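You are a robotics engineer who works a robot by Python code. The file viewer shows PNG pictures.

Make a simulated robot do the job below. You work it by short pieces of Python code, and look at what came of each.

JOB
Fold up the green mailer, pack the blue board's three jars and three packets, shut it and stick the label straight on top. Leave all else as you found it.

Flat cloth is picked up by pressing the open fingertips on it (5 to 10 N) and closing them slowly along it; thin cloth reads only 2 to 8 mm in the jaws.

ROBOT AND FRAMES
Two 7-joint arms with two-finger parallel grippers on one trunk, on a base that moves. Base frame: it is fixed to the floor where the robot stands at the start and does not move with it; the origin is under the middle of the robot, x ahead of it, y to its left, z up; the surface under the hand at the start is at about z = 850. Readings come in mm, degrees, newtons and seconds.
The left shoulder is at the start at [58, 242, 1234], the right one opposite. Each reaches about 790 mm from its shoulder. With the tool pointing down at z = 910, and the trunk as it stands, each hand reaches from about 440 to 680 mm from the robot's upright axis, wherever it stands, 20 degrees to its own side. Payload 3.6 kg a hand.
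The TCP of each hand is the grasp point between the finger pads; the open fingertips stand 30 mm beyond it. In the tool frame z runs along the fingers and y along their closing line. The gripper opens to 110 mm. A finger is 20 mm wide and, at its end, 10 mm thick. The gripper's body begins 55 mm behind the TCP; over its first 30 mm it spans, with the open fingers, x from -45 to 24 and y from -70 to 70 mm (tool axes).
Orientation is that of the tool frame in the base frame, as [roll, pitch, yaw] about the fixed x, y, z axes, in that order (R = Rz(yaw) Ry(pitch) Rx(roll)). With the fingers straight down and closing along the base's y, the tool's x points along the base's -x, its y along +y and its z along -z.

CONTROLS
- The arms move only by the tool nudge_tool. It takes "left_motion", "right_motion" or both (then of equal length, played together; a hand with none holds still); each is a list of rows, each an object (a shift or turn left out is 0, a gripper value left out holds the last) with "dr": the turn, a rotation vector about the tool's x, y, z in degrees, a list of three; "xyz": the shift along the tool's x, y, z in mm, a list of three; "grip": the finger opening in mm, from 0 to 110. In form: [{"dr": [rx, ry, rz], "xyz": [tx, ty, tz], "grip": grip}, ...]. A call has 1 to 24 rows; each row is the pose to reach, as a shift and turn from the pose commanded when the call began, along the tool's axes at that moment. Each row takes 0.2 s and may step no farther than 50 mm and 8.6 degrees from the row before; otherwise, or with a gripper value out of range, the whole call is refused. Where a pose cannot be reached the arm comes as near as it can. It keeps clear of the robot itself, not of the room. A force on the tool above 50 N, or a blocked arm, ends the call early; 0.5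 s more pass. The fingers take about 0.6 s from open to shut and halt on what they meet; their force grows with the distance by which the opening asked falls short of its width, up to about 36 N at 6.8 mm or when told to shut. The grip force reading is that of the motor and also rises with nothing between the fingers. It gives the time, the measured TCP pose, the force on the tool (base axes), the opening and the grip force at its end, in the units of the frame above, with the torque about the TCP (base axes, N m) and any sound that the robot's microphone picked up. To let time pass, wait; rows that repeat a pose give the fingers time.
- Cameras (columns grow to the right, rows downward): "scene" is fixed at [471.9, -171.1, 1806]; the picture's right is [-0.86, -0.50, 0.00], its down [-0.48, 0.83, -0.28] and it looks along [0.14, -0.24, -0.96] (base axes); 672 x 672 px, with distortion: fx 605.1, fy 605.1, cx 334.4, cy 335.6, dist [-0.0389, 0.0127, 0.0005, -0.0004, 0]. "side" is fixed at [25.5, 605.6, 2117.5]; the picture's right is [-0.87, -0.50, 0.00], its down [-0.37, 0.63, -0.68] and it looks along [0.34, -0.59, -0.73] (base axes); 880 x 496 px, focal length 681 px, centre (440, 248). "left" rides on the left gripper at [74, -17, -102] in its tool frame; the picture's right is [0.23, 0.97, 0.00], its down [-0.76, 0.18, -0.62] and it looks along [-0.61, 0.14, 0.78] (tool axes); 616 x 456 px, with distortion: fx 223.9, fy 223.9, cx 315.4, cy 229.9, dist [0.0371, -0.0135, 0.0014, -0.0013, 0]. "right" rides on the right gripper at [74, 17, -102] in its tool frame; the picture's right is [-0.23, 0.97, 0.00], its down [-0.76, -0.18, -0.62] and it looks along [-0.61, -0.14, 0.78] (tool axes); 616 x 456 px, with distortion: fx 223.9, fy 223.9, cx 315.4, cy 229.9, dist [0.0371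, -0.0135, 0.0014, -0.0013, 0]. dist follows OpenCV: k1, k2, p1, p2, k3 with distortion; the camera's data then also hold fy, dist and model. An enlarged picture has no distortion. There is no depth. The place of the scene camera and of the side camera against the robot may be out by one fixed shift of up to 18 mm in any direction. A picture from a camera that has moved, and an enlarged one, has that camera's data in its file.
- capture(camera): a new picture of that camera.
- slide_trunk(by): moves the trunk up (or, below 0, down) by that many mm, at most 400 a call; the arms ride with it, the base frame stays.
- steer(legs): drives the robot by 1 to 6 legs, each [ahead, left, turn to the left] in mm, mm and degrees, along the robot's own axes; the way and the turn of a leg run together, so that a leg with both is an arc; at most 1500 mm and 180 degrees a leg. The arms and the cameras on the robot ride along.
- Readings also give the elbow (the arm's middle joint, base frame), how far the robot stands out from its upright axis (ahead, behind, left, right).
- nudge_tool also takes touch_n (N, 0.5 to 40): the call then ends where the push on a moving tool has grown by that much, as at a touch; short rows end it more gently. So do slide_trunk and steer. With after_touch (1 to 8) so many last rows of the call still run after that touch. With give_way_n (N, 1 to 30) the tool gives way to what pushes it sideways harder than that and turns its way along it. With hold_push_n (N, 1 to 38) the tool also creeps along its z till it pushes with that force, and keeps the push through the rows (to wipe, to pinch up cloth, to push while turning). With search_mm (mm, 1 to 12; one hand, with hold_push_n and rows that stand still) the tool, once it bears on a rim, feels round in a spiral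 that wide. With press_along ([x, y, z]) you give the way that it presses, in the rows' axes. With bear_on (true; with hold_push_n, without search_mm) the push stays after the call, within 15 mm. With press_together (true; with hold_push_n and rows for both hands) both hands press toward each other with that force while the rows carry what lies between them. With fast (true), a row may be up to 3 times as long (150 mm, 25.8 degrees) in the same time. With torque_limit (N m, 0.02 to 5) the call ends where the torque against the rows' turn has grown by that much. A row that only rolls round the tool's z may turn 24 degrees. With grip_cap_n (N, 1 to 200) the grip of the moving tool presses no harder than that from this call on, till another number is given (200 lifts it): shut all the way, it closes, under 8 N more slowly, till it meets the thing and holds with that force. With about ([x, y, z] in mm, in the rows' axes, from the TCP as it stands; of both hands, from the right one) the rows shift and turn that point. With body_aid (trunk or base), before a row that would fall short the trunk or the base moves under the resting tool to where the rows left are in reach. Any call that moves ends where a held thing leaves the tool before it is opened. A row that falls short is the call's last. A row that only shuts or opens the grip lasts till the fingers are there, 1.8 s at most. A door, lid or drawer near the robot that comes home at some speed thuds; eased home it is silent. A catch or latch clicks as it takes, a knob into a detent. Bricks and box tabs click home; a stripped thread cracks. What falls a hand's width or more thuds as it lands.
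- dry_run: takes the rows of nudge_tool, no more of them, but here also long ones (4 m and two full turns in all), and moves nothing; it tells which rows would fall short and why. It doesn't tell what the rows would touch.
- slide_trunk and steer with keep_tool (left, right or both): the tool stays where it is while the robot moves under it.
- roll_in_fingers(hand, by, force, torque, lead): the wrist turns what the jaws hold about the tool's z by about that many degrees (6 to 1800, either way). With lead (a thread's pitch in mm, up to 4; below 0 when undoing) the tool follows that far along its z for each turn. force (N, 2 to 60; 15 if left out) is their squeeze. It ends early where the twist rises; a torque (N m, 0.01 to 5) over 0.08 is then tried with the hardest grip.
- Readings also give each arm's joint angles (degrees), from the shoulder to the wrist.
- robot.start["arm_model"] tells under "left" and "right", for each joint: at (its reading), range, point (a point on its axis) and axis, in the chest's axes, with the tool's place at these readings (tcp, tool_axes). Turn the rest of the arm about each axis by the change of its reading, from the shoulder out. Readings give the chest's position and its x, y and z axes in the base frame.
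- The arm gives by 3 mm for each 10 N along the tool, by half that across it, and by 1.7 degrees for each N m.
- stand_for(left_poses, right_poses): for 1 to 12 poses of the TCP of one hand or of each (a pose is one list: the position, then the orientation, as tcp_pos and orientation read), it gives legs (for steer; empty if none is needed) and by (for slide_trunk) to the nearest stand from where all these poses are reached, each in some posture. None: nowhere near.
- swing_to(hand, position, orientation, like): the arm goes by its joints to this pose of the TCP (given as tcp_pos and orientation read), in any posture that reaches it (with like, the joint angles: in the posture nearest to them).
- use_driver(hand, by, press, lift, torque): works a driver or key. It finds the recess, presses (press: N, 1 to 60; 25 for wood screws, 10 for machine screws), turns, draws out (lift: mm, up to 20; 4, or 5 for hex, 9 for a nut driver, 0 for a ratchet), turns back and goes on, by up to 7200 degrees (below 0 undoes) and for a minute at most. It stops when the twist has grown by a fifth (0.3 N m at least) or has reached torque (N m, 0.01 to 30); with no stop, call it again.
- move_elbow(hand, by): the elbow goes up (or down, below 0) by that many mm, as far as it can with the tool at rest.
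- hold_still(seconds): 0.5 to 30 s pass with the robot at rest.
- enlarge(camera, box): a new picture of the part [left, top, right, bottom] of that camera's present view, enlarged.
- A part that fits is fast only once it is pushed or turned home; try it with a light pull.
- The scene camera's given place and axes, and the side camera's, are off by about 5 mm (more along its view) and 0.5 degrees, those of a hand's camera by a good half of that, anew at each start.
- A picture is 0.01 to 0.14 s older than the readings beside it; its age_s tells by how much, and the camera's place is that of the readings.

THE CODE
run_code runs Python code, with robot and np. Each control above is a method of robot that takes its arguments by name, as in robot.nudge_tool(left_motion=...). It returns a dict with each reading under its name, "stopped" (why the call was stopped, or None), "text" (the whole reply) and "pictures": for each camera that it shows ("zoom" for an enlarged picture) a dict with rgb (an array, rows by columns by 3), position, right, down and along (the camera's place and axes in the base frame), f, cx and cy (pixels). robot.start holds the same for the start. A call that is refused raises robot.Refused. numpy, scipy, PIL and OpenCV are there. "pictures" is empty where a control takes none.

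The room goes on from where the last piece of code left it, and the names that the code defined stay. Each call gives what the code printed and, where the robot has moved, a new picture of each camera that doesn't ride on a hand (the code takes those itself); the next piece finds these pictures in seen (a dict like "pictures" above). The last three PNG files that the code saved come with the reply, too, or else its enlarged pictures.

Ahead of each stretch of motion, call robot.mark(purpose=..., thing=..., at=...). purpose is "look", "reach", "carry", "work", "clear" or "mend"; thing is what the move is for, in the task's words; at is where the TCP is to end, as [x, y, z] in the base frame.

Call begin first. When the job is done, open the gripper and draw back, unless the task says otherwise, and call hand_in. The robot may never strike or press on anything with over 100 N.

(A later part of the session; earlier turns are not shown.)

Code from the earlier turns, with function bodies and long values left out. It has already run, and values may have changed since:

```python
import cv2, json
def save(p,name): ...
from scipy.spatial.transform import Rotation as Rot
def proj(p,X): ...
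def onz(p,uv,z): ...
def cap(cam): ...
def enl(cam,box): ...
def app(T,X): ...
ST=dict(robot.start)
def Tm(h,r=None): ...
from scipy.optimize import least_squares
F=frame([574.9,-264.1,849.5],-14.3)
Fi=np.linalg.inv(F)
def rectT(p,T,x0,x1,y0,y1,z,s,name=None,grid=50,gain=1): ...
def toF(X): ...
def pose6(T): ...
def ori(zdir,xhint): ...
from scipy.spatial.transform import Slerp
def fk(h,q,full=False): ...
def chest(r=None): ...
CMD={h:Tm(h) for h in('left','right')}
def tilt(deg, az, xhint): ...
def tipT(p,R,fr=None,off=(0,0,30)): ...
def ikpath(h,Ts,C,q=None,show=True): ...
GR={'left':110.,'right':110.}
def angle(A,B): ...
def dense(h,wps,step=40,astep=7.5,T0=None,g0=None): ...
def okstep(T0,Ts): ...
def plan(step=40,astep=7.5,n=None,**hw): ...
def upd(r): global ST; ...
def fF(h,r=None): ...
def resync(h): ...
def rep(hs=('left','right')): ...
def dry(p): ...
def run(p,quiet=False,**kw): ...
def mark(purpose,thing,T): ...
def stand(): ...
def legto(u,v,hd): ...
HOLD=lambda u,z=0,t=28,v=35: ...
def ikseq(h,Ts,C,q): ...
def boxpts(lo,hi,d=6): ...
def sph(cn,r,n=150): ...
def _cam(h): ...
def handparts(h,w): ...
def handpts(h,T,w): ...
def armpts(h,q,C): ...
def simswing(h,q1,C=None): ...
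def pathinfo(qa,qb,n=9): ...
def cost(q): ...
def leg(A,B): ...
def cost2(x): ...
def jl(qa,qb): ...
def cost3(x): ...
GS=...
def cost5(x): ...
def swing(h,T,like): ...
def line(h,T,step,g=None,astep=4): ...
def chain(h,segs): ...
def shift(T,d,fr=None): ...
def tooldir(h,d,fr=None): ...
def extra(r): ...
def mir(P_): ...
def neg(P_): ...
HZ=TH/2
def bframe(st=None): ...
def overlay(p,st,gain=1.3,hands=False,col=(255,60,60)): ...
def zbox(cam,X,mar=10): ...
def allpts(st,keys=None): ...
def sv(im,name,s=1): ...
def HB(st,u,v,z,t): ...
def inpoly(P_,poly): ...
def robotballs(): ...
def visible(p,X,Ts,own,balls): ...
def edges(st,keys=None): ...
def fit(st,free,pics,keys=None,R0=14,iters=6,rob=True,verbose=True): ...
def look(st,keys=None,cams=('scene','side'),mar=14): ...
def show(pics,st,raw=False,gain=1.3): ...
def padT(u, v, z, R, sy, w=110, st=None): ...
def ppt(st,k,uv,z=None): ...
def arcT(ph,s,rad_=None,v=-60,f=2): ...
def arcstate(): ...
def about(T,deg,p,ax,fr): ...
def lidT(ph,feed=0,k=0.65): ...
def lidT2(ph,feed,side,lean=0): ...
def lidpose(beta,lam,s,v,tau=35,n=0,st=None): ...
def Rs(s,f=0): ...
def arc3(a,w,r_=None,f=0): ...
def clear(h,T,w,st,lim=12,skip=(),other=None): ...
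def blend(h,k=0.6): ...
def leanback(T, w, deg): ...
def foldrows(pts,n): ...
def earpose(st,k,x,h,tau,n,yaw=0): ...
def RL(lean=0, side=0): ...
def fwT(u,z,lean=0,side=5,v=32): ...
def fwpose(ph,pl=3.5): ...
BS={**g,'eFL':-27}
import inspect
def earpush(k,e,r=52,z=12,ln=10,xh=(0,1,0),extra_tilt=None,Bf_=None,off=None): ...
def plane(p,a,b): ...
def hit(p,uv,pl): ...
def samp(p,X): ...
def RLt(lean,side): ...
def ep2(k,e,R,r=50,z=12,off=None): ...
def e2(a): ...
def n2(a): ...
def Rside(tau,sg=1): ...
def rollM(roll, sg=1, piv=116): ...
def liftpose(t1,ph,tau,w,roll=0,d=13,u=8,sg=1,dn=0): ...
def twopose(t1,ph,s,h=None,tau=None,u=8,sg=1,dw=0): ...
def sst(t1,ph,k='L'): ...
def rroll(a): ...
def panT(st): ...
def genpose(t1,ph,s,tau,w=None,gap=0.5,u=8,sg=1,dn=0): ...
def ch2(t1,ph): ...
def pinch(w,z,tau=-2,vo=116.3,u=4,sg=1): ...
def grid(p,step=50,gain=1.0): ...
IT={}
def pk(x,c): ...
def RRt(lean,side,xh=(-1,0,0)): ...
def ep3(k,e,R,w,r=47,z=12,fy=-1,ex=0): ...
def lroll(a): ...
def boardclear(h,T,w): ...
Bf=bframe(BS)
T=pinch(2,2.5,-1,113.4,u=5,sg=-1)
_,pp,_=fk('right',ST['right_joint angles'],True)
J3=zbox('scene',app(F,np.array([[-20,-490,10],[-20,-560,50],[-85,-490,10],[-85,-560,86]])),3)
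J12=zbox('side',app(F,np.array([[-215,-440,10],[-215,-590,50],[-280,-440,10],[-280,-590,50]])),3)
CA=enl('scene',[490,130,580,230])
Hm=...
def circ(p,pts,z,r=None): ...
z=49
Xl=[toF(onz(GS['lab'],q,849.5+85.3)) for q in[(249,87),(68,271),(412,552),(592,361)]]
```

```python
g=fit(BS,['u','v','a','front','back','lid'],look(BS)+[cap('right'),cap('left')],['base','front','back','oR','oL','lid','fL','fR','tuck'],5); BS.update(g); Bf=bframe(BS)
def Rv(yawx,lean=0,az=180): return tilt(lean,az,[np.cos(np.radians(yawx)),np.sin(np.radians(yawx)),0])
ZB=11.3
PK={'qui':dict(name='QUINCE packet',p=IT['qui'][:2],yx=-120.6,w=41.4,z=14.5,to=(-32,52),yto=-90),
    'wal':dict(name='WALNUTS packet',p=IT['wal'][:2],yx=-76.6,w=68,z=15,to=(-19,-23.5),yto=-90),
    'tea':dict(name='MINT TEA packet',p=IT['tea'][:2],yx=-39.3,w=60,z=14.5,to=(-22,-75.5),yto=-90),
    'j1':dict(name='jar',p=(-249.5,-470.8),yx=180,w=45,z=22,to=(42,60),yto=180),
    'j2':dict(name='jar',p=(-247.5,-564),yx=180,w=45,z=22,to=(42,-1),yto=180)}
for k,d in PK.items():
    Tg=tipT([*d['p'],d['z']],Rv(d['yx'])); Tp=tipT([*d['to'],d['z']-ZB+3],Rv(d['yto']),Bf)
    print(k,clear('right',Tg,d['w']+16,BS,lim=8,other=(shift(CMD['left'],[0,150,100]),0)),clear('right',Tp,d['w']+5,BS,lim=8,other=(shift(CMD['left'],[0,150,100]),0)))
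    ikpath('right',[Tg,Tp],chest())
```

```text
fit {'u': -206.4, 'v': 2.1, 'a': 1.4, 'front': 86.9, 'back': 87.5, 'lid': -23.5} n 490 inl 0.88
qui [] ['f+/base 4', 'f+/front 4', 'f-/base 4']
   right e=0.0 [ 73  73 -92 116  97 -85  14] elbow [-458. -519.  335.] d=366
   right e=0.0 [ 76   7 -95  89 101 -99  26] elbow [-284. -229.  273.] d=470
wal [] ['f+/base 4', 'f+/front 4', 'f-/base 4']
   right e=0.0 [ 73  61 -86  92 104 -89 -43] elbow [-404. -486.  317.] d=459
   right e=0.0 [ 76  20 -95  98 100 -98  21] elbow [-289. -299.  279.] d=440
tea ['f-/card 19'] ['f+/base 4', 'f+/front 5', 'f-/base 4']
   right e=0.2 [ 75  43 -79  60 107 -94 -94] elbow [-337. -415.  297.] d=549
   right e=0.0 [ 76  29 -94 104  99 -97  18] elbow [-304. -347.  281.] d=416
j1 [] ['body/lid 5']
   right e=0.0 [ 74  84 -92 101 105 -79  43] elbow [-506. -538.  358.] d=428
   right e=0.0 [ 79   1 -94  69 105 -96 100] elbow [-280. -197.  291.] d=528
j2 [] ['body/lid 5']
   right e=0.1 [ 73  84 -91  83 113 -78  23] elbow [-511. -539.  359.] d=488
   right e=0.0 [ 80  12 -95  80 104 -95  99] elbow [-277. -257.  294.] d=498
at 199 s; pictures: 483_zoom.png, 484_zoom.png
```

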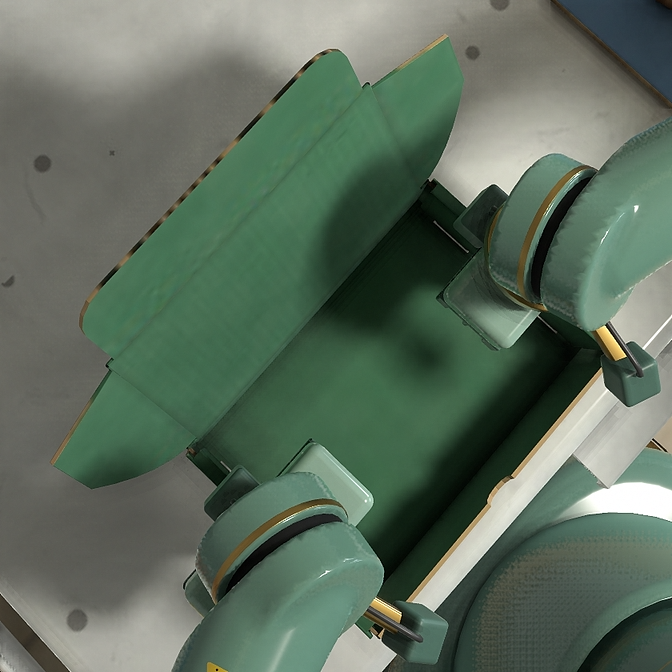

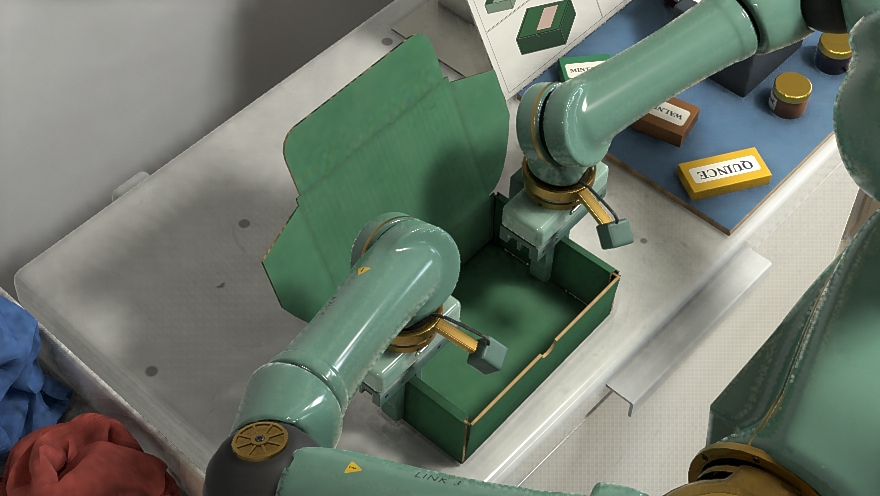

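```python
def flappose(sg,e,rho,w,r=80,beta=28,st=None,dn=0):
    b=np.radians(beta); R=ori([-np.sin(b),-sg*np.cos(b),0],[-np.cos(b),sg*np.sin(b),0]); a=np.radians(e)
    Q=np.array([141.3+r,sg*(105+rho*np.cos(a)+(1.2+dn)*np.sin(a)),HZ+rho*np.sin(a)-(1.2+dn)*np.cos(a)])
    yy=-sg*(w/2+(10 if e<90 else 0))
    return tipT(Q,R,panT(st or BS)['lid'],off=(-10,yy,30))
def lidshift(T,d,st=None): return shift(T,d,panT(st or BS)['lid'])
for sg,h in((1,'left'),(-1,'right')):
    Ts=[lidshift(flappose(sg,0,46,12),[0,sg*40,-8]),flappose(sg,0,46,12),flappose(sg,45,46,25),flappose(sg,89.9,48,45),flappose(sg,145,45,28)]
    for T,e,w in zip(Ts,(0,0,45,90,145),(12,12,25,45,28)): print(h,app(Fi@T,[0,0,30]).round(),clear(h,T,w,{**BS,'fL':e,'fR':e},lim=8,other=(shift(CMD['left'],[0,0,900]),0)))
    ikpath(h,[shift(CMD[h],[0,0,85])]+Ts,chest())
```

```text
left [-81. 201. 123.] []
left [-88. 161. 126.] ['f-/fL 0']
left [-111.  148.  138.] ['f-/fL 0']
left [-116.  115.  140.] ['f+/lid 6', 'f+/fL 6', 'f-/fL 0']
left [-113.   78.  139.] ['f+/lid 0', 'f+/fL 0', 'f-/fL 0']
   left e=0.1 [ 93  27 -99 103 114 -97 105] elbow [-310.  378.  365.] d=420
   left e=0.0 [  69   19  -34   26  148 -130  -27] elbow [-322.  348.  267.] d=598
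   left e=0.1 [  64   21  -37   41  147 -120  -24] elbow [-335.  354.  243.] d=582
   left e=0.1 [  58   25  -37   57  146 -114  -19] elbow [-358.  377.  223.] d=555
   left e=0.0 [  58   25  -41   62  144 -107  -19] elbow [-358.  374.  221.] d=545
   left e=0.0 [  60   23  -46   62  143 -100  -21] elbow [-348.  359.  225.] d=545
right [ -72. -190.  123.] []
right [ -80. -151.  126.] ['f+/fR 0']
right [-104. -139.  138.] ['f+/fR 0']
right [-110. -107.  140.] ['f+/fR 0', 'f-/lid 6', 'f-/fR 6']
right [-109.  -69.  139.] ['f+/fR 1', 'f-/lid 0', 'f-/fR 0']
   right e=0.1 [  90   35  -96  107  113 -100  104] elbow [-300. -376.  350.] d=405
   right e=0.0 [  69   23  -31   24  150 -135  -26] elbow [-301. -330.  271.] d=599
   right e=0.1 [  62   25  -33   42  149 -125  -22] elbow [-319. -339.  241.] d=582
   right e=0.1 [  56   29  -31   58  148 -120  -16] elbow [-342. -360.  220.] d=554
   right e=0.0 [  55   28  -35   63  146 -113  -17] elbow [-343. -358.  216.] d=542
   right e=0.0 [  57   26  -40   64  144 -105  -19] elbow [-336. -346.  218.] d=540
at 199 s; pictures: none, as the robot has not moved
```

```python
resync('right'); blend('left',0.7)
TLp=shift(lidshift(flappose(1,0,46,12),[0,40,-8]),[-90,25,15])
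def mixR(A,B,k): return Slerp([0,1],Rot.from_matrix([A[:3,:3],B[:3,:3]]))(k).as_matrix()
RLa=(Fi@CMD['left'])[:3,:3]; RLb=(Fi@TLp)[:3,:3]
R0_=shift(CMD['right'],[0,0,4.5]); 
mark('clear','mailer side walls',shift(R0_,[0,0,40]))
run({'left':[(CMD['left'],14),(shift(CMD['left'],[0,0,1]),20),(shift(CMD['left'],[0,0,15]),22),(shift(CMD['left'],[0,0,45]),22)],
     'right':[(R0_,14),(shift(R0_,[0,0,1]),20),(shift(R0_,[0,0,15]),22),(shift(R0_,[0,0,45]),22)]},grip_cap_n=14)
d=PK['qui']; Tpre=tipT([*d['p'],52],Rv(d['yx']))
WL=[(shift(CMD['left'],[0,2,35]),22),(tipT([-205,160,125],mixR(RLa,RLb,0.3)),18),(TLp,12)]
WR=[(shift(CMD['right'],[0,-2,35]),24),(tipT([-225,-200,108],Rv(205)),42),(tipT([-252,-310,90],Rv(235)),58),(Tpre,58)]
pl=plan(step=32,astep=7,left=WL,right=WR); print(len(pl['left']))
for k in range(0,len(pl['left']),2): print(k,clear('left',*pl['left'][k],BS,lim=8,other=pl['right'][k]),clear('right',*pl['right'][k],BS,lim=8,other=pl['left'][k]))
mark('reach','QUINCE packet',Tpre); r=run(pl)
P0=look(BS)
g=fit(BS,['u','v','a','front','back','lid','oL','oR'],P0,['base','front','back','oR','oL','lid','fL','fR','tuck'],5)
def drawpk(p,x,col=(255,0,0)):
    im=p['rgb'].copy(); C_=[(-1,-1),(-1,1),(1,1),(1,-1)]
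    for top in(1,0):
        uv=proj(p,np.array([pk(x,(*c,top)) for c in C_])); cv2.polylines(im,[(uv*8).round().astype(np.int32)],True,col,1,cv2.LINE_AA,3)
    return im
save(P0[0],'a.png'); save(P0[1],'b.png'); sv(drawpk(cap('right'),IT['qui']),'c.png',1.5)
```

```text
L tip [-204.8  115.    55.2] z [-0.0, 0.01, -1.0] x [-1.0, -0.03, 0.0] F [ 0.1 -0.6 -0.3] w 21.9 g 0.0 err [0.1 0.3 0.5] 0.4deg q [  88   26 -100  101  108  -94  104] elb [-309.  373.  339.]
R tip [-198.6 -112.7   50.8] z [-0.0, -0.02, -1.0] x [-1.0, -0.03, 0.0] F [ 0.1 -1.1 -0.8] w 22.6 g 0.1 err [-0.2 -2.8 -1.9] 0.5deg q [ 84  34 -96 105 107 -98 103] elb [-301. -376.  326.]
15
0 [] []
2 [] []
4 [] []
6 [] []
8 [] []
10 [] []
12 [] []
14 [] []
L tip [-171.3  224.9  137. ] z [-0.19, -0.89, -0.42] x [-0.4, 0.46, -0.79] F [0.4 0.4 0.1] w 12.2 g 0.0 err [ 0.2 -1.1 -0.5] 0.3deg q [  60   49  -58   73  164 -101  -31] elb [-415.  475.  265.]
R tip [-260.9 -337.9   53.2] z [-0.01, -0.01, -1.0] x [-0.51, -0.86, 0.01] F [ 0.2 -0.3  0.1] w 57.5 g 0.0 err [-2.4 -2.6  1.2] 0.7deg q [ 74  76 -88 120 103 -92  16] elb [-463. -524.  346.]
fit {'u': -206.0, 'v': 2.3, 'a': 1.6, 'front': 87.0, 'back': 87.5, 'lid': -23.4, 'oL': 91.0, 'oR': 87.9} n 678 inl 0.96
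at 205 s; pictures: scene, side, a.png, b.png, c.png
```

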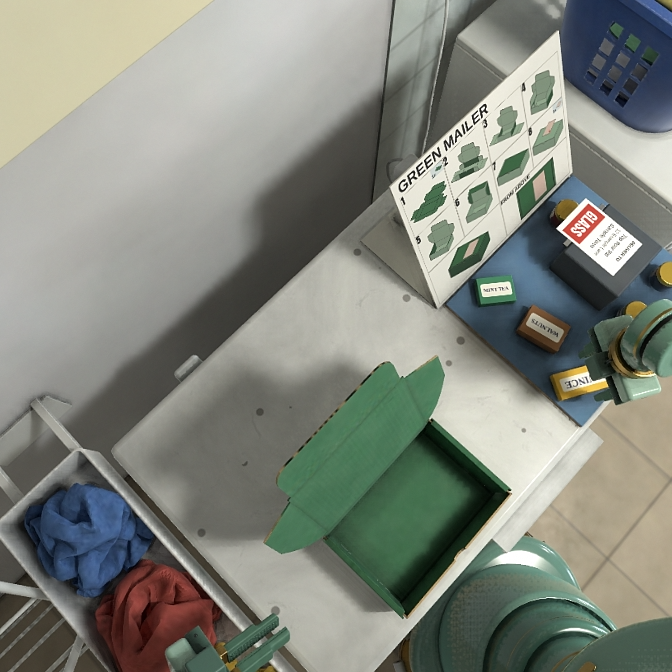

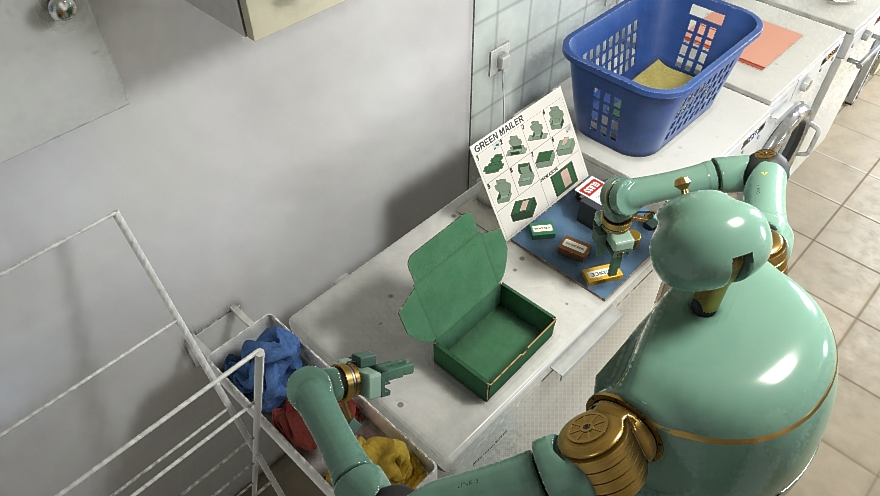

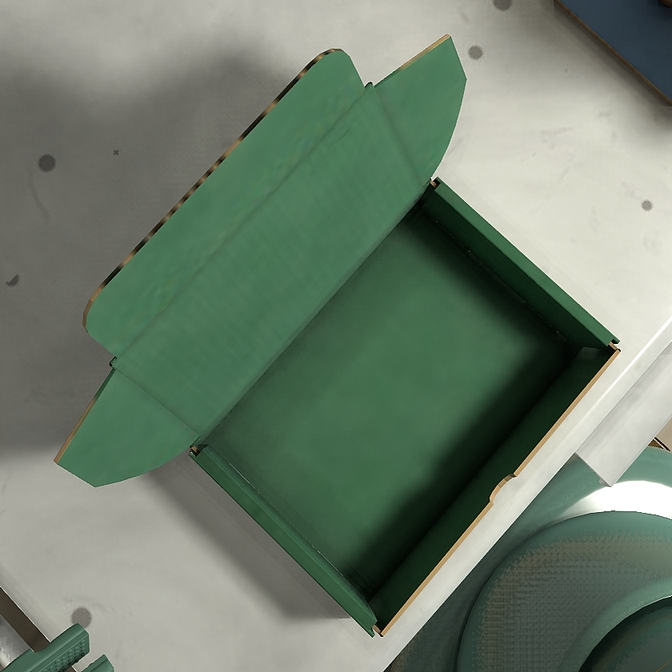

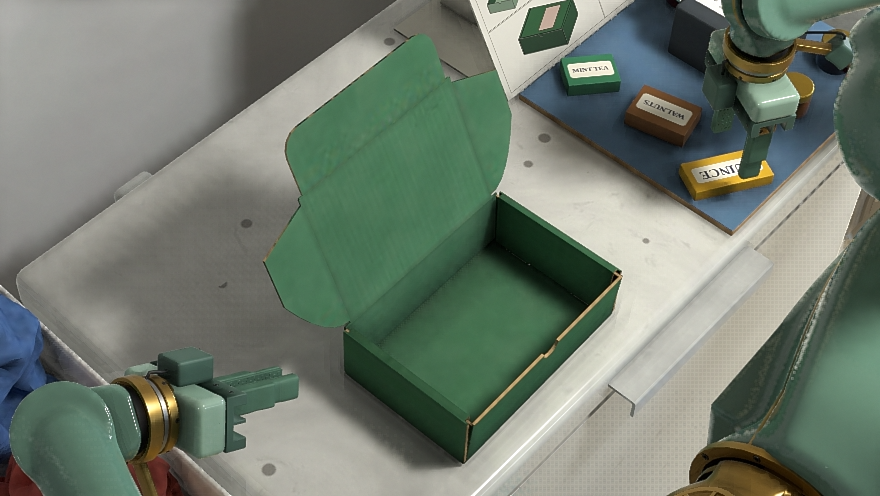

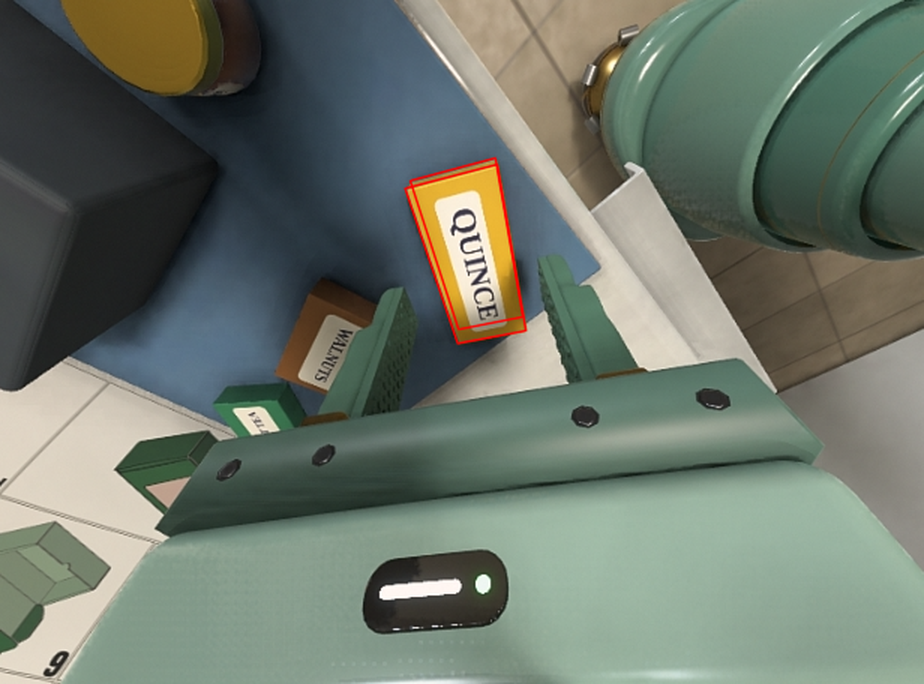

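```python
BS.update({k:g[k] for k in('u','v','a','front','back','lid')}); Bf=bframe(BS)
def grasp(d,cap_=14,R=None):
    blend('right',0.9); R=Rv(d['yx'],d.get('lean',0)) if R is None else R
    Tg=tipT([*d['p'],d['z']],R); mark('reach',d['name'],Tg)
    n=max(2,int(np.ceil(np.linalg.norm(Tg[:3,3]-CMD['right'][:3,3])/14)))
    rows=line('right',Tg,np.linalg.norm(Tg[:3,3]-CMD['right'][:3,3])/n+0.01); rows+=[(Tg,max(0,d['w']-12))]
    r=run({'right':rows},grip_cap_n=cap_); 
    d['Tin']=np.linalg.inv(Tm('right'))   # base -> tool at the grasp
    return r
def carry(d,via,zc=100,dz=7):
    blend('right',0.7); R0=(Fi@CMD['right'])[:3,:3]; zp=d['z']-ZB+3
    Rp=(Fi@Bf)[:3,:3]@Rv(d['yto'],d.get('lean',0)); Tp=tipT([*d['to'],zp],Rv(d['yto'],d.get('lean',0)),Bf); pt=app(Fi@Tp,[0,0,30])
    zc=zc+d['z']-ZB
    W=[tipT([p_[0],p_[1],p_[2]],mixR(R0,Rp,k)) for p_,k in via]+[tipT([pt[0]-d.get('fr',0),pt[1]-18,zc],Rp),tipT([pt[0],pt[1],zc-40],Rp),shift(Tp,[0,0,dz+12]),shift(Tp,[0,0,dz])]
    pl=plan(step=30,astep=7,right=W); mark('carry',d['name'],Tp); d['Tp']=Tp
    return run(pl)
d=PK['qui']; r=grasp(d)
if 36<ST['right_width']<45:
    r=carry(d,[((-258,-333,45),0),((-252,-285,98),0.35),((-243,-150,106),0.9)])
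save(cap('right'),'a.png'); save(look(BS,['base','front','oL','oR'])[1],'b.png')
```

```text
R tip [-256.1 -334.6   15.8] z [0.01, -0.0, -1.0] x [-0.51, -0.86, -0.0] F [-1.1 -0.5 -0.7] w 41.6 g 12.9 err [1.9 0.4 1.3] 0.3deg q [ 70  73 -89 117  96 -86  14] elb [-460. -519.  335.]
R tip [-240.3   50.7   13.5] z [-0.01, 0.0, -1.0] x [0.03, -1.0, -0.0] F [-0.4  0.1 -0.6] w 41.6 g 12.7 err [-0.7 -2.7  0.3] 0.3deg q [  75    7  -93   91  101 -102   27] elb [-284. -233.  270.]
at 211 s; pictures: scene, side, a.png, b.png
```

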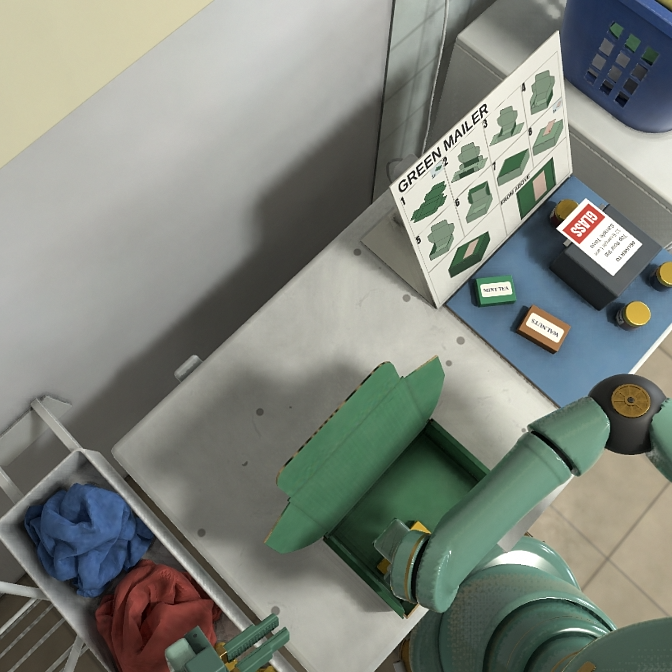

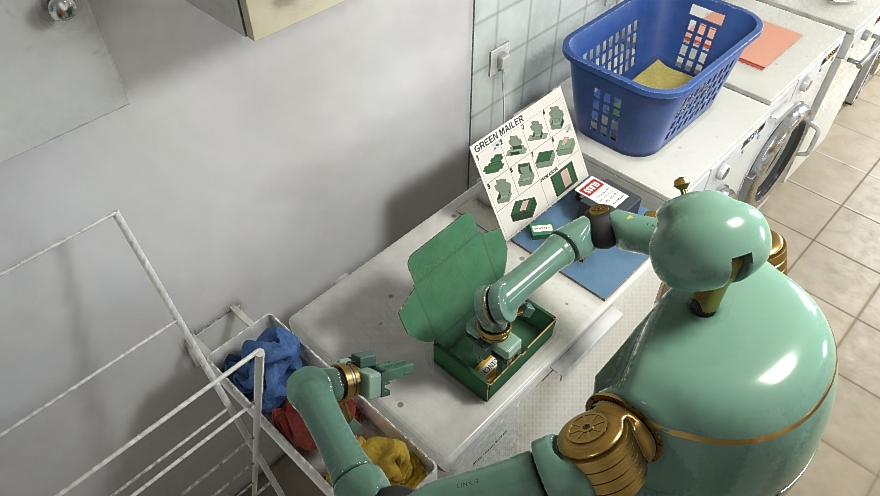

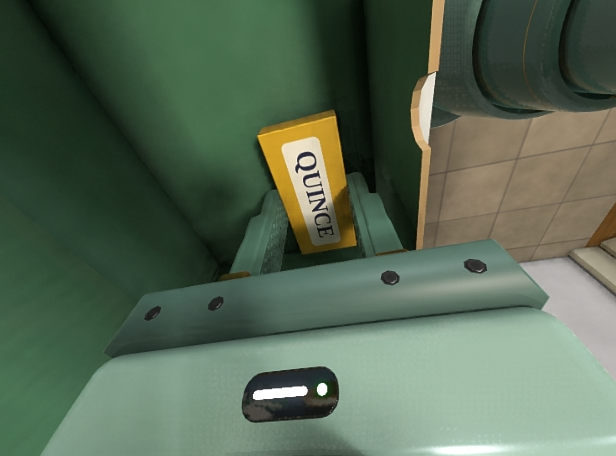

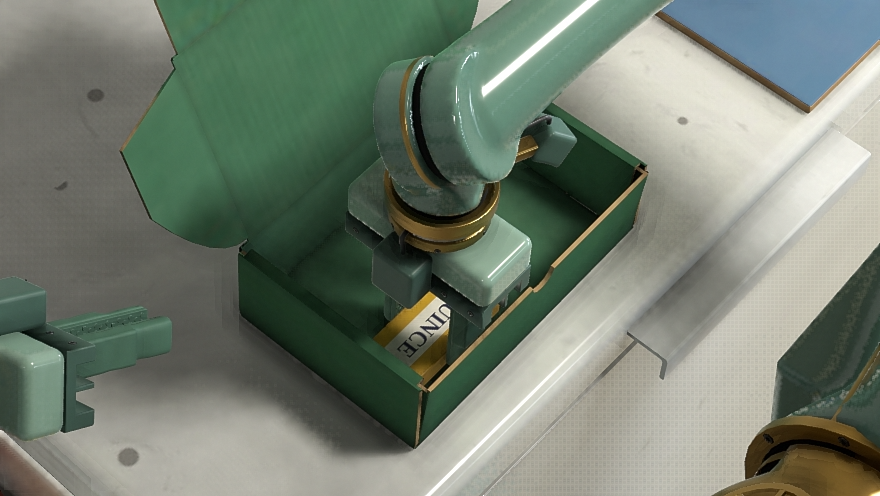

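```python
def setdown(d,corr=(0,0),deep=2.5):
    blend('right',1.0); cur=app(np.linalg.inv(Bf)@CMD['right'],[0,0,30]); zg=app(Fi@np.linalg.inv(d['Tin']),[0,0,30])[2]
    T=shift(CMD['right'],[d['to'][0]+corr[0]-cur[0],d['to'][1]+corr[1]-cur[1],(zg-ZB+2.8)-cur[2]],Bf)
    T1=shift(T,[0,0,2.5]); T2=shift(T,[0,0,-deep])
    r=run({'right':chain('right',[(T1,4),(T2,1.7)])},touch_n=2.5); print('in box',app(np.linalg.inv(Bf)@Tm('right'),[0,0,30]).round(1)); return r
def leave(d,nxt,via,wo=6,up=None):
    blend('right',0.8); w=ST['right_width']+wo; T0=CMD['right']; GR['right']=ST['right_width']
    up=up or (88-app(Fi@T0,[0,0,30])[2]); ax=-T0[:3,2]
    def upT(s): M=T0.copy(); M[:3,3]+=np.array([0,0,s]); return M
    mark('clear',d['name'],upT(up)); run({'right':[(T0,w),(upT(4),w),(upT(20),w),(upT(48),w)]},quiet=True)
    if nxt is None: return
    R0=(Fi@T0)[:3,:3]; Rn=nxt.get('R',Rv(nxt['yx'],nxt.get('lean',0))); Tpre=tipT([*nxt['p'],nxt['z']+nxt.get('pre',38)],Rn); wn=nxt['w']+nxt.get('op',16)
    W=[(upT(up),w)]+[(tipT(p_,mixR(R0,Rn,k)),w+(wn-w)*k) for p_,k in via]+[(Tpre,wn)]
    pl=plan(step=32,astep=7.5,right=W); mark('reach',nxt['name'],Tpre); return run(pl)
d=PK['qui']; setdown(d,(1,1.4))
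r=leave(d,PK['wal'],[((-232,-20,104),0.15),((-190,-250,100),0.8),((-164,-340,78),1)])
sv(drawpk(cap('right'),IT['wal']),'c.png',1.5); save(look(BS,['base','front','oL','oR'])[0],'b.png')
```

```text
>> stopped in row 5 (right hand): the force on the tool changed by as much as was asked; the commanded pose now lies on the row's line, as far along as the tool got
R tip [-238.9   57.7    8.3] z [-0.01, 0.0, -1.0] x [0.03, -1.0, -0.0] F [-0.3 -0.3 -0.7] w 41.6 g 13.0 err [0. 0. 0.] 0.0deg q [  75    6  -93   89  100 -102   26] elb [-285. -227.  268.]
in box [-31.3  56.3   8.3]
R tip [-157.1 -359.2   55.7] z [0.0, -0.01, -1.0] x [0.24, -0.97, 0.01] F [ 0.   0.  -0.8] w 86.4 g 0.0 err [ 2.4 -3.3  2.7] 0.5deg q [ 71  63 -76  95 108 -99 -39] elb [-413. -495.  322.]
at 218 s; pictures: scene, side, c.png, b.png
```

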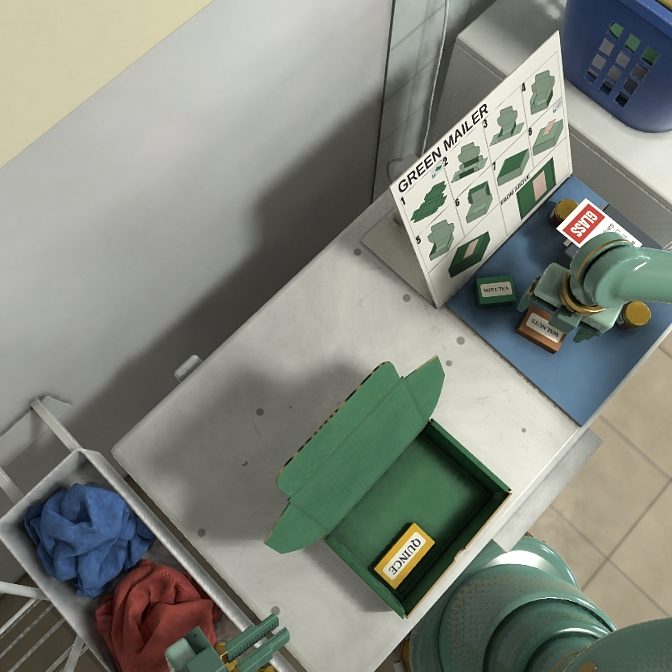

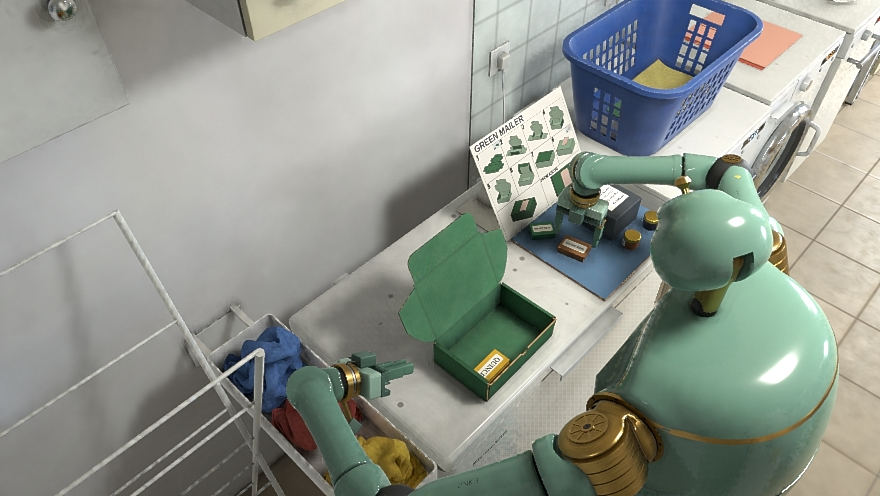

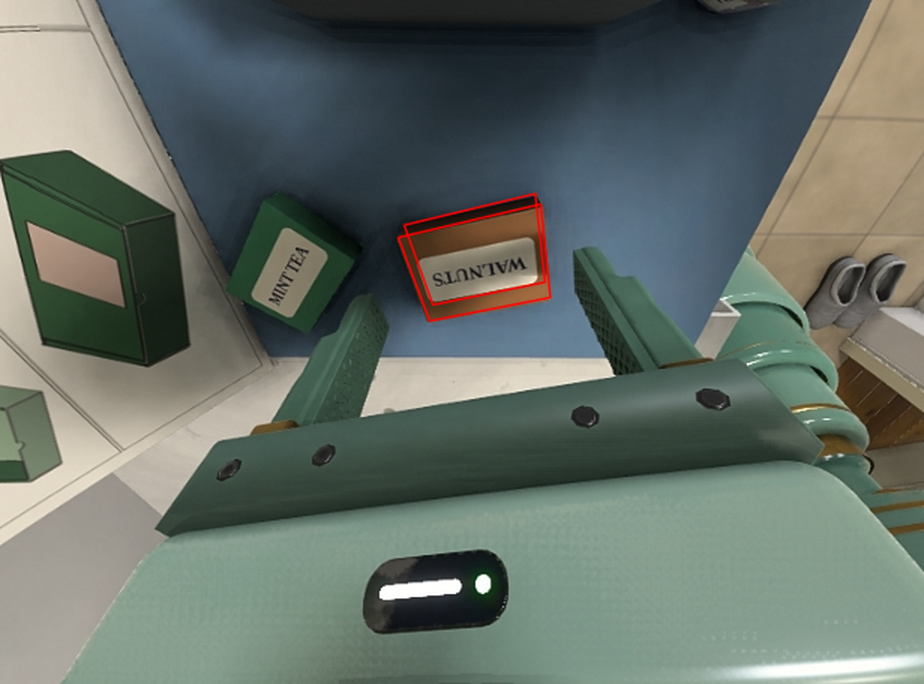

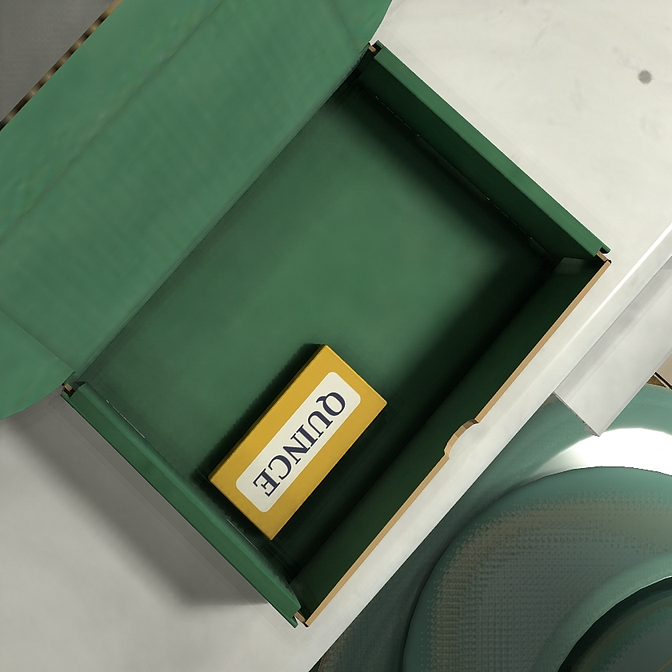

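```python
Pz=look(BS,['base','front','oL','oR'])[0]
print([app(np.linalg.inv(Bf),onz(Pz,q,849.5+18.2)).round(1) for q in[(325,345),(387,402),(271,539),(209,479)]])
def grasp(d,cap_=14,R=None,k=0.5):
    blend('right',k); R=Rv(d['yx'],d.get('lean',0)) if R is None else R
    Tg=tipT([*d['p'],d['z']],R); mark('reach',d['name'],Tg)
    n=max(2,int(np.ceil(np.linalg.norm(Tg[:3,3]-CMD['right'][:3,3])/14)))
    rows=line('right',Tg,np.linalg.norm(Tg[:3,3]-CMD['right'][:3,3])/n+0.01); rows+=[(Tg,max(0,d['w']-12))]
    r=run({'right':rows},grip_cap_n=cap_); d['Tin']=np.linalg.inv(Tm('right')); return r
def setdown(d,corr=(0,0),deep=2.5,k=0.5):
    blend('right',k); cur=app(np.linalg.inv(Bf)@CMD['right'],[0,0,30]); zg=app(Fi@np.linalg.inv(d['Tin']),[0,0,30])[2]
    T=shift(CMD['right'],[d['to'][0]+corr[0]-cur[0],d['to'][1]+corr[1]-cur[1],(zg-ZB+2.8)-cur[2]],Bf)
    T1=shift(T,[0,0,2.5]); T2=shift(T,[0,0,-deep])
    r=run({'right':chain('right',[(T1,4),(T2,1.7)])},touch_n=2.5); print('in box',app(np.linalg.inv(Bf)@Tm('right'),[0,0,30]).round(1)); return r
d=PK['wal']; r=grasp(d)
if 63<ST['right_width']<72:
    r=carry(d,[((-161,-354,45),0),((-185,-305,98),0.4),((-220,-150,106),0.95)],dz=22)
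    print('in box',app(np.linalg.inv(Bf)@Tm('right'),[0,0,30]).round(1))
save(cap('right'),'a.png'); save(look(BS,['base','front','oL','oR'])[1],'b.png')
```

```text
[array([-8. ,  8.9, 18.2]), array([-49.2,   8.1,  18.2]), array([-49.3,  96.8,  18.2]), array([-7.9, 97.2, 18.2])]
R tip [-160.6 -354.1   14.7] z [0.0, 0.0, -1.0] x [0.24, -0.97, 0.0] F [0.1 0.1 0.4] w 68.6 g 11.2 err [-1.1  1.5 -0.3] 0.2deg q [ 66  61 -77  93 103 -93 -42] elb [-411. -488.  302.]
R tip [-221.8  -21.5   27.4] z [0.01, 0.0, -1.0] x [0.02, -1.0, -0.0] F [-0.1 -0.2  0.3] w 68.5 g 13.7 err [ 2.4  0.1 -1.3] 0.4deg q [  75   20  -90  100  102 -104   24] elb [-292. -302.  274.]
in box [-16.4 -23.3  27.4]
at 224 s; pictures: scene, side, a.png, b.png
```

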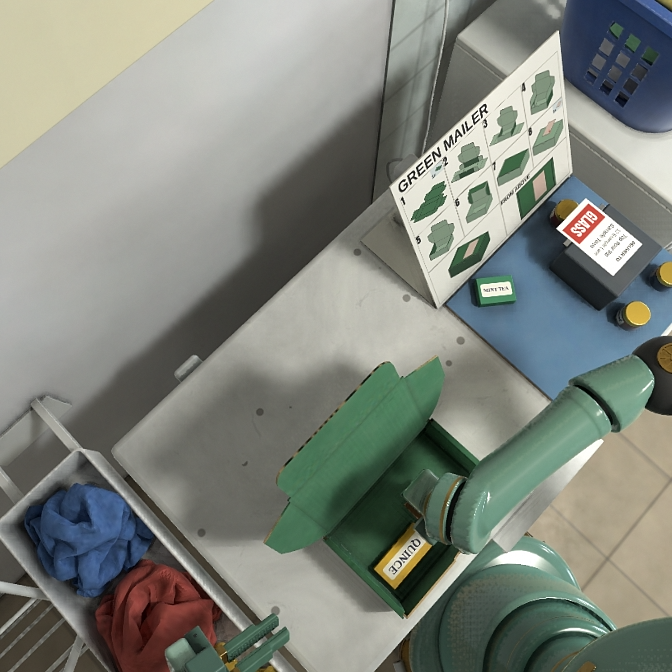

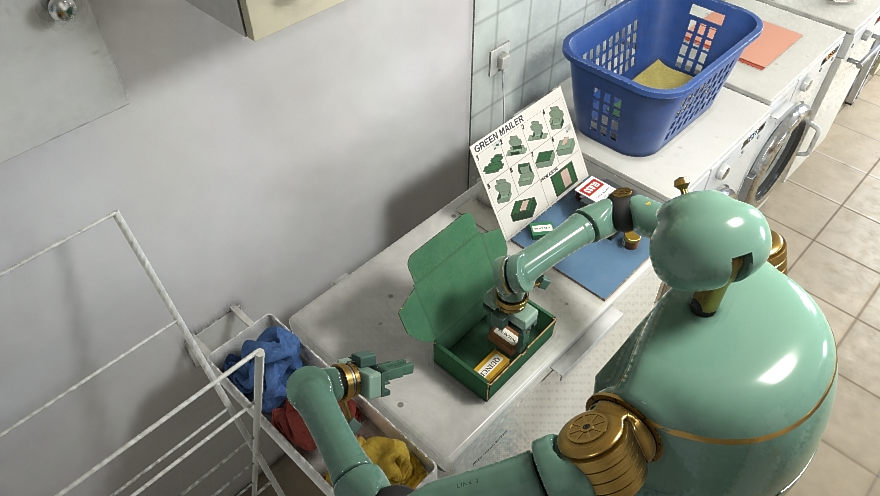

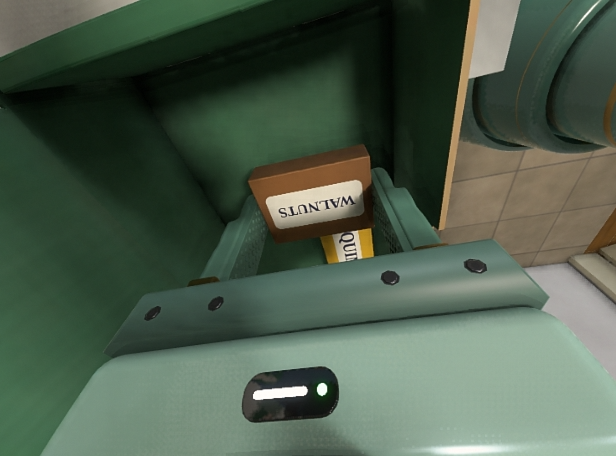

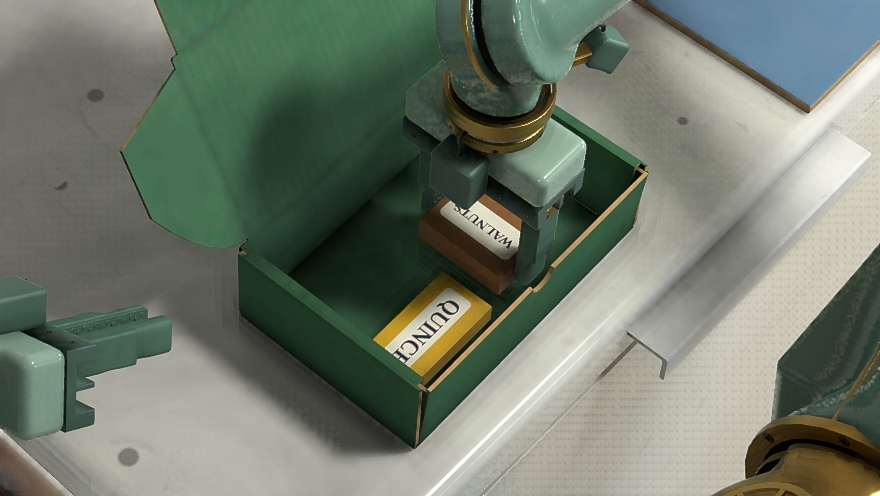

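```python
d=PK['wal']; d['to']=(-19,-20.5)
blend('right',0.5); cur=app(np.linalg.inv(Bf)@CMD['right'],[0,0,30])
def setdown(d,corr=(0,0),deep=2.5,k=0.5):
    blend('right',k); cur=app(np.linalg.inv(Bf)@CMD['right'],[0,0,30]); zg=app(Fi@np.linalg.inv(d['Tin']),[0,0,30])[2]
    T=shift(CMD['right'],[d['to'][0]+corr[0]-cur[0],d['to'][1]+corr[1]-cur[1],(zg-ZB+2.8)-cur[2]],Bf)
    T1=shift(T,[0,0,3.5]); T2=shift(T,[0,0,-deep])
    r=run({'right':chain('right',[(T1,5),(T2,2)])},touch_n=2.5); print('in box',app(np.linalg.inv(Bf)@Tm('right'),[0,0,30]).round(1)); return r
setdown(d,k=0)
r=leave(d,PK['tea'],[((-212,-80,104),0.1),((-130,-270,102),0.75),((-68,-342,76),1)],wo=5)
sv(drawpk(cap('right'),IT['tea']),'c.png',1.5); Pz=look(BS,['base','front','oL','oR'])[0]; save(Pz,'b.png')
```

```text
>> stopped in row 7 (right hand): the force on the tool changed by as much as was asked; the commanded pose now lies on the row's line, as far along as the tool got
R tip [-223.8  -17.6    8.3] z [0.01, 0.0, -1.0] x [0.02, -1.0, -0.0] F [-0.3  0.2 -0.3] w 68.5 g 13.9 err [0. 0. 0.] 0.0deg q [  73   19  -90   98   99 -103   22] elb [-293. -297.  262.]
in box [-18.4 -19.4   8.3]
R tip [ -61.3 -351.5   53.2] z [-0.0, -0.0, -1.0] x [0.77, -0.63, -0.0] F [0.1 0.3 0.1] w 75.4 g 0.1 err [ 0.  -0.4  0.7] 0.2deg q [  71   44  -65   65  106 -107  -87] elb [-341. -421.  291.]
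at 231 s; pictures: scene, side, c.png, b.png
```

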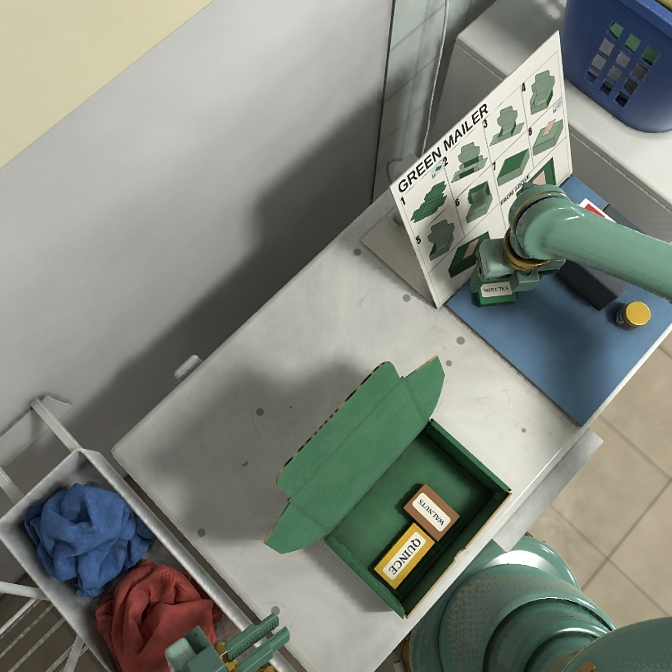

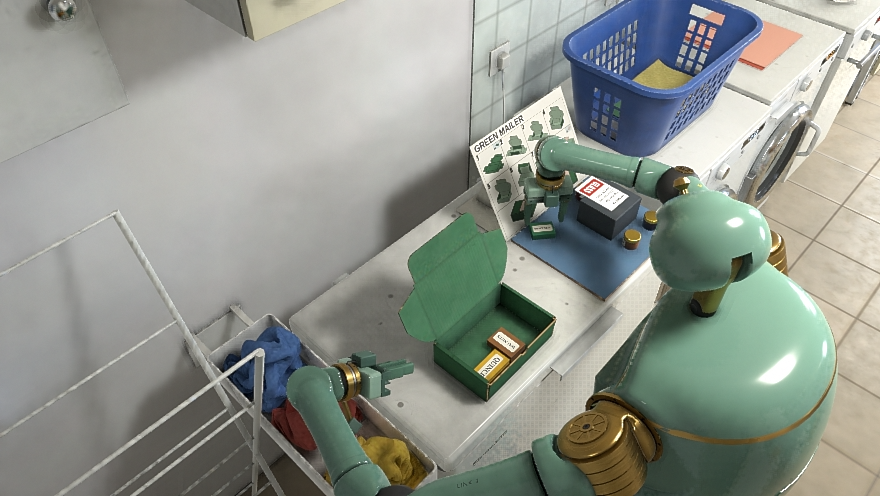

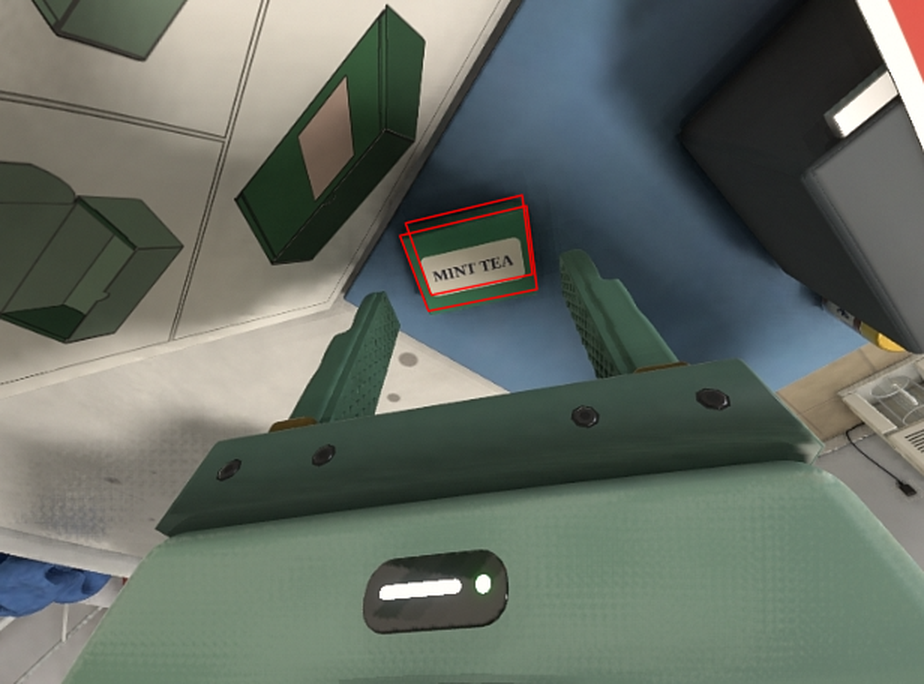

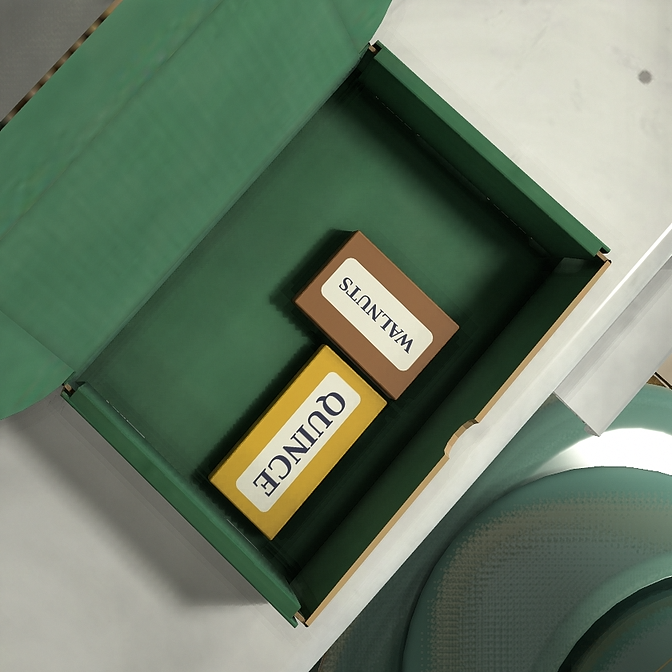

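```python
print([app(np.linalg.inv(Bf),onz(Pz,q,849.5+21.5)).round(1) for q in[(359,231),(459,326),(395,399),(296,303)]])
d=PK['tea']; d['to']=(-21,-73); r=grasp(d)
if 56<ST['right_width']<64:
    r=carry(d,[((-66,-349,45),0),((-130,-300,98),0.4),((-212,-160,106),0.95)],dz=22)
    print('in box',app(np.linalg.inv(Bf)@Tm('right'),[0,0,30]).round(1))
save(cap('right'),'a.png'); save(look(BS,['base','front','oL','oR'])[1],'b.png')
```

```text
[array([ 16.8, -45.6,  21.5]), array([-51.5, -44.9,  21.5]), array([-50.7,   4.5,  21.5]), array([16.8,  3.8, 21.5])]
R tip [ -60.7 -350.6   13.8] z [-0.0, -0.01, -1.0] x [0.77, -0.63, 0.0] F [-0.3 -1.   1.3] w 58.6 g 13.6 err [ 0.6  0.6 -0.7] 0.4deg q [  68   42  -65   61  101 -102  -91] elb [-342. -411.  276.]
R tip [-227.   -72.    30.5] z [-0.0, 0.01, -1.0] x [0.03, -1.0, -0.01] F [-0.2  0.3 -0.5] w 58.6 g 13.1 err [-2.  -0.9  2.3] 0.4deg q [  73   29  -87  107  102 -106   21] elb [-308. -350.  272.]
in box [-23.1 -73.7  30.5]
at 237 s; pictures: scene, side, a.png, b.png
```

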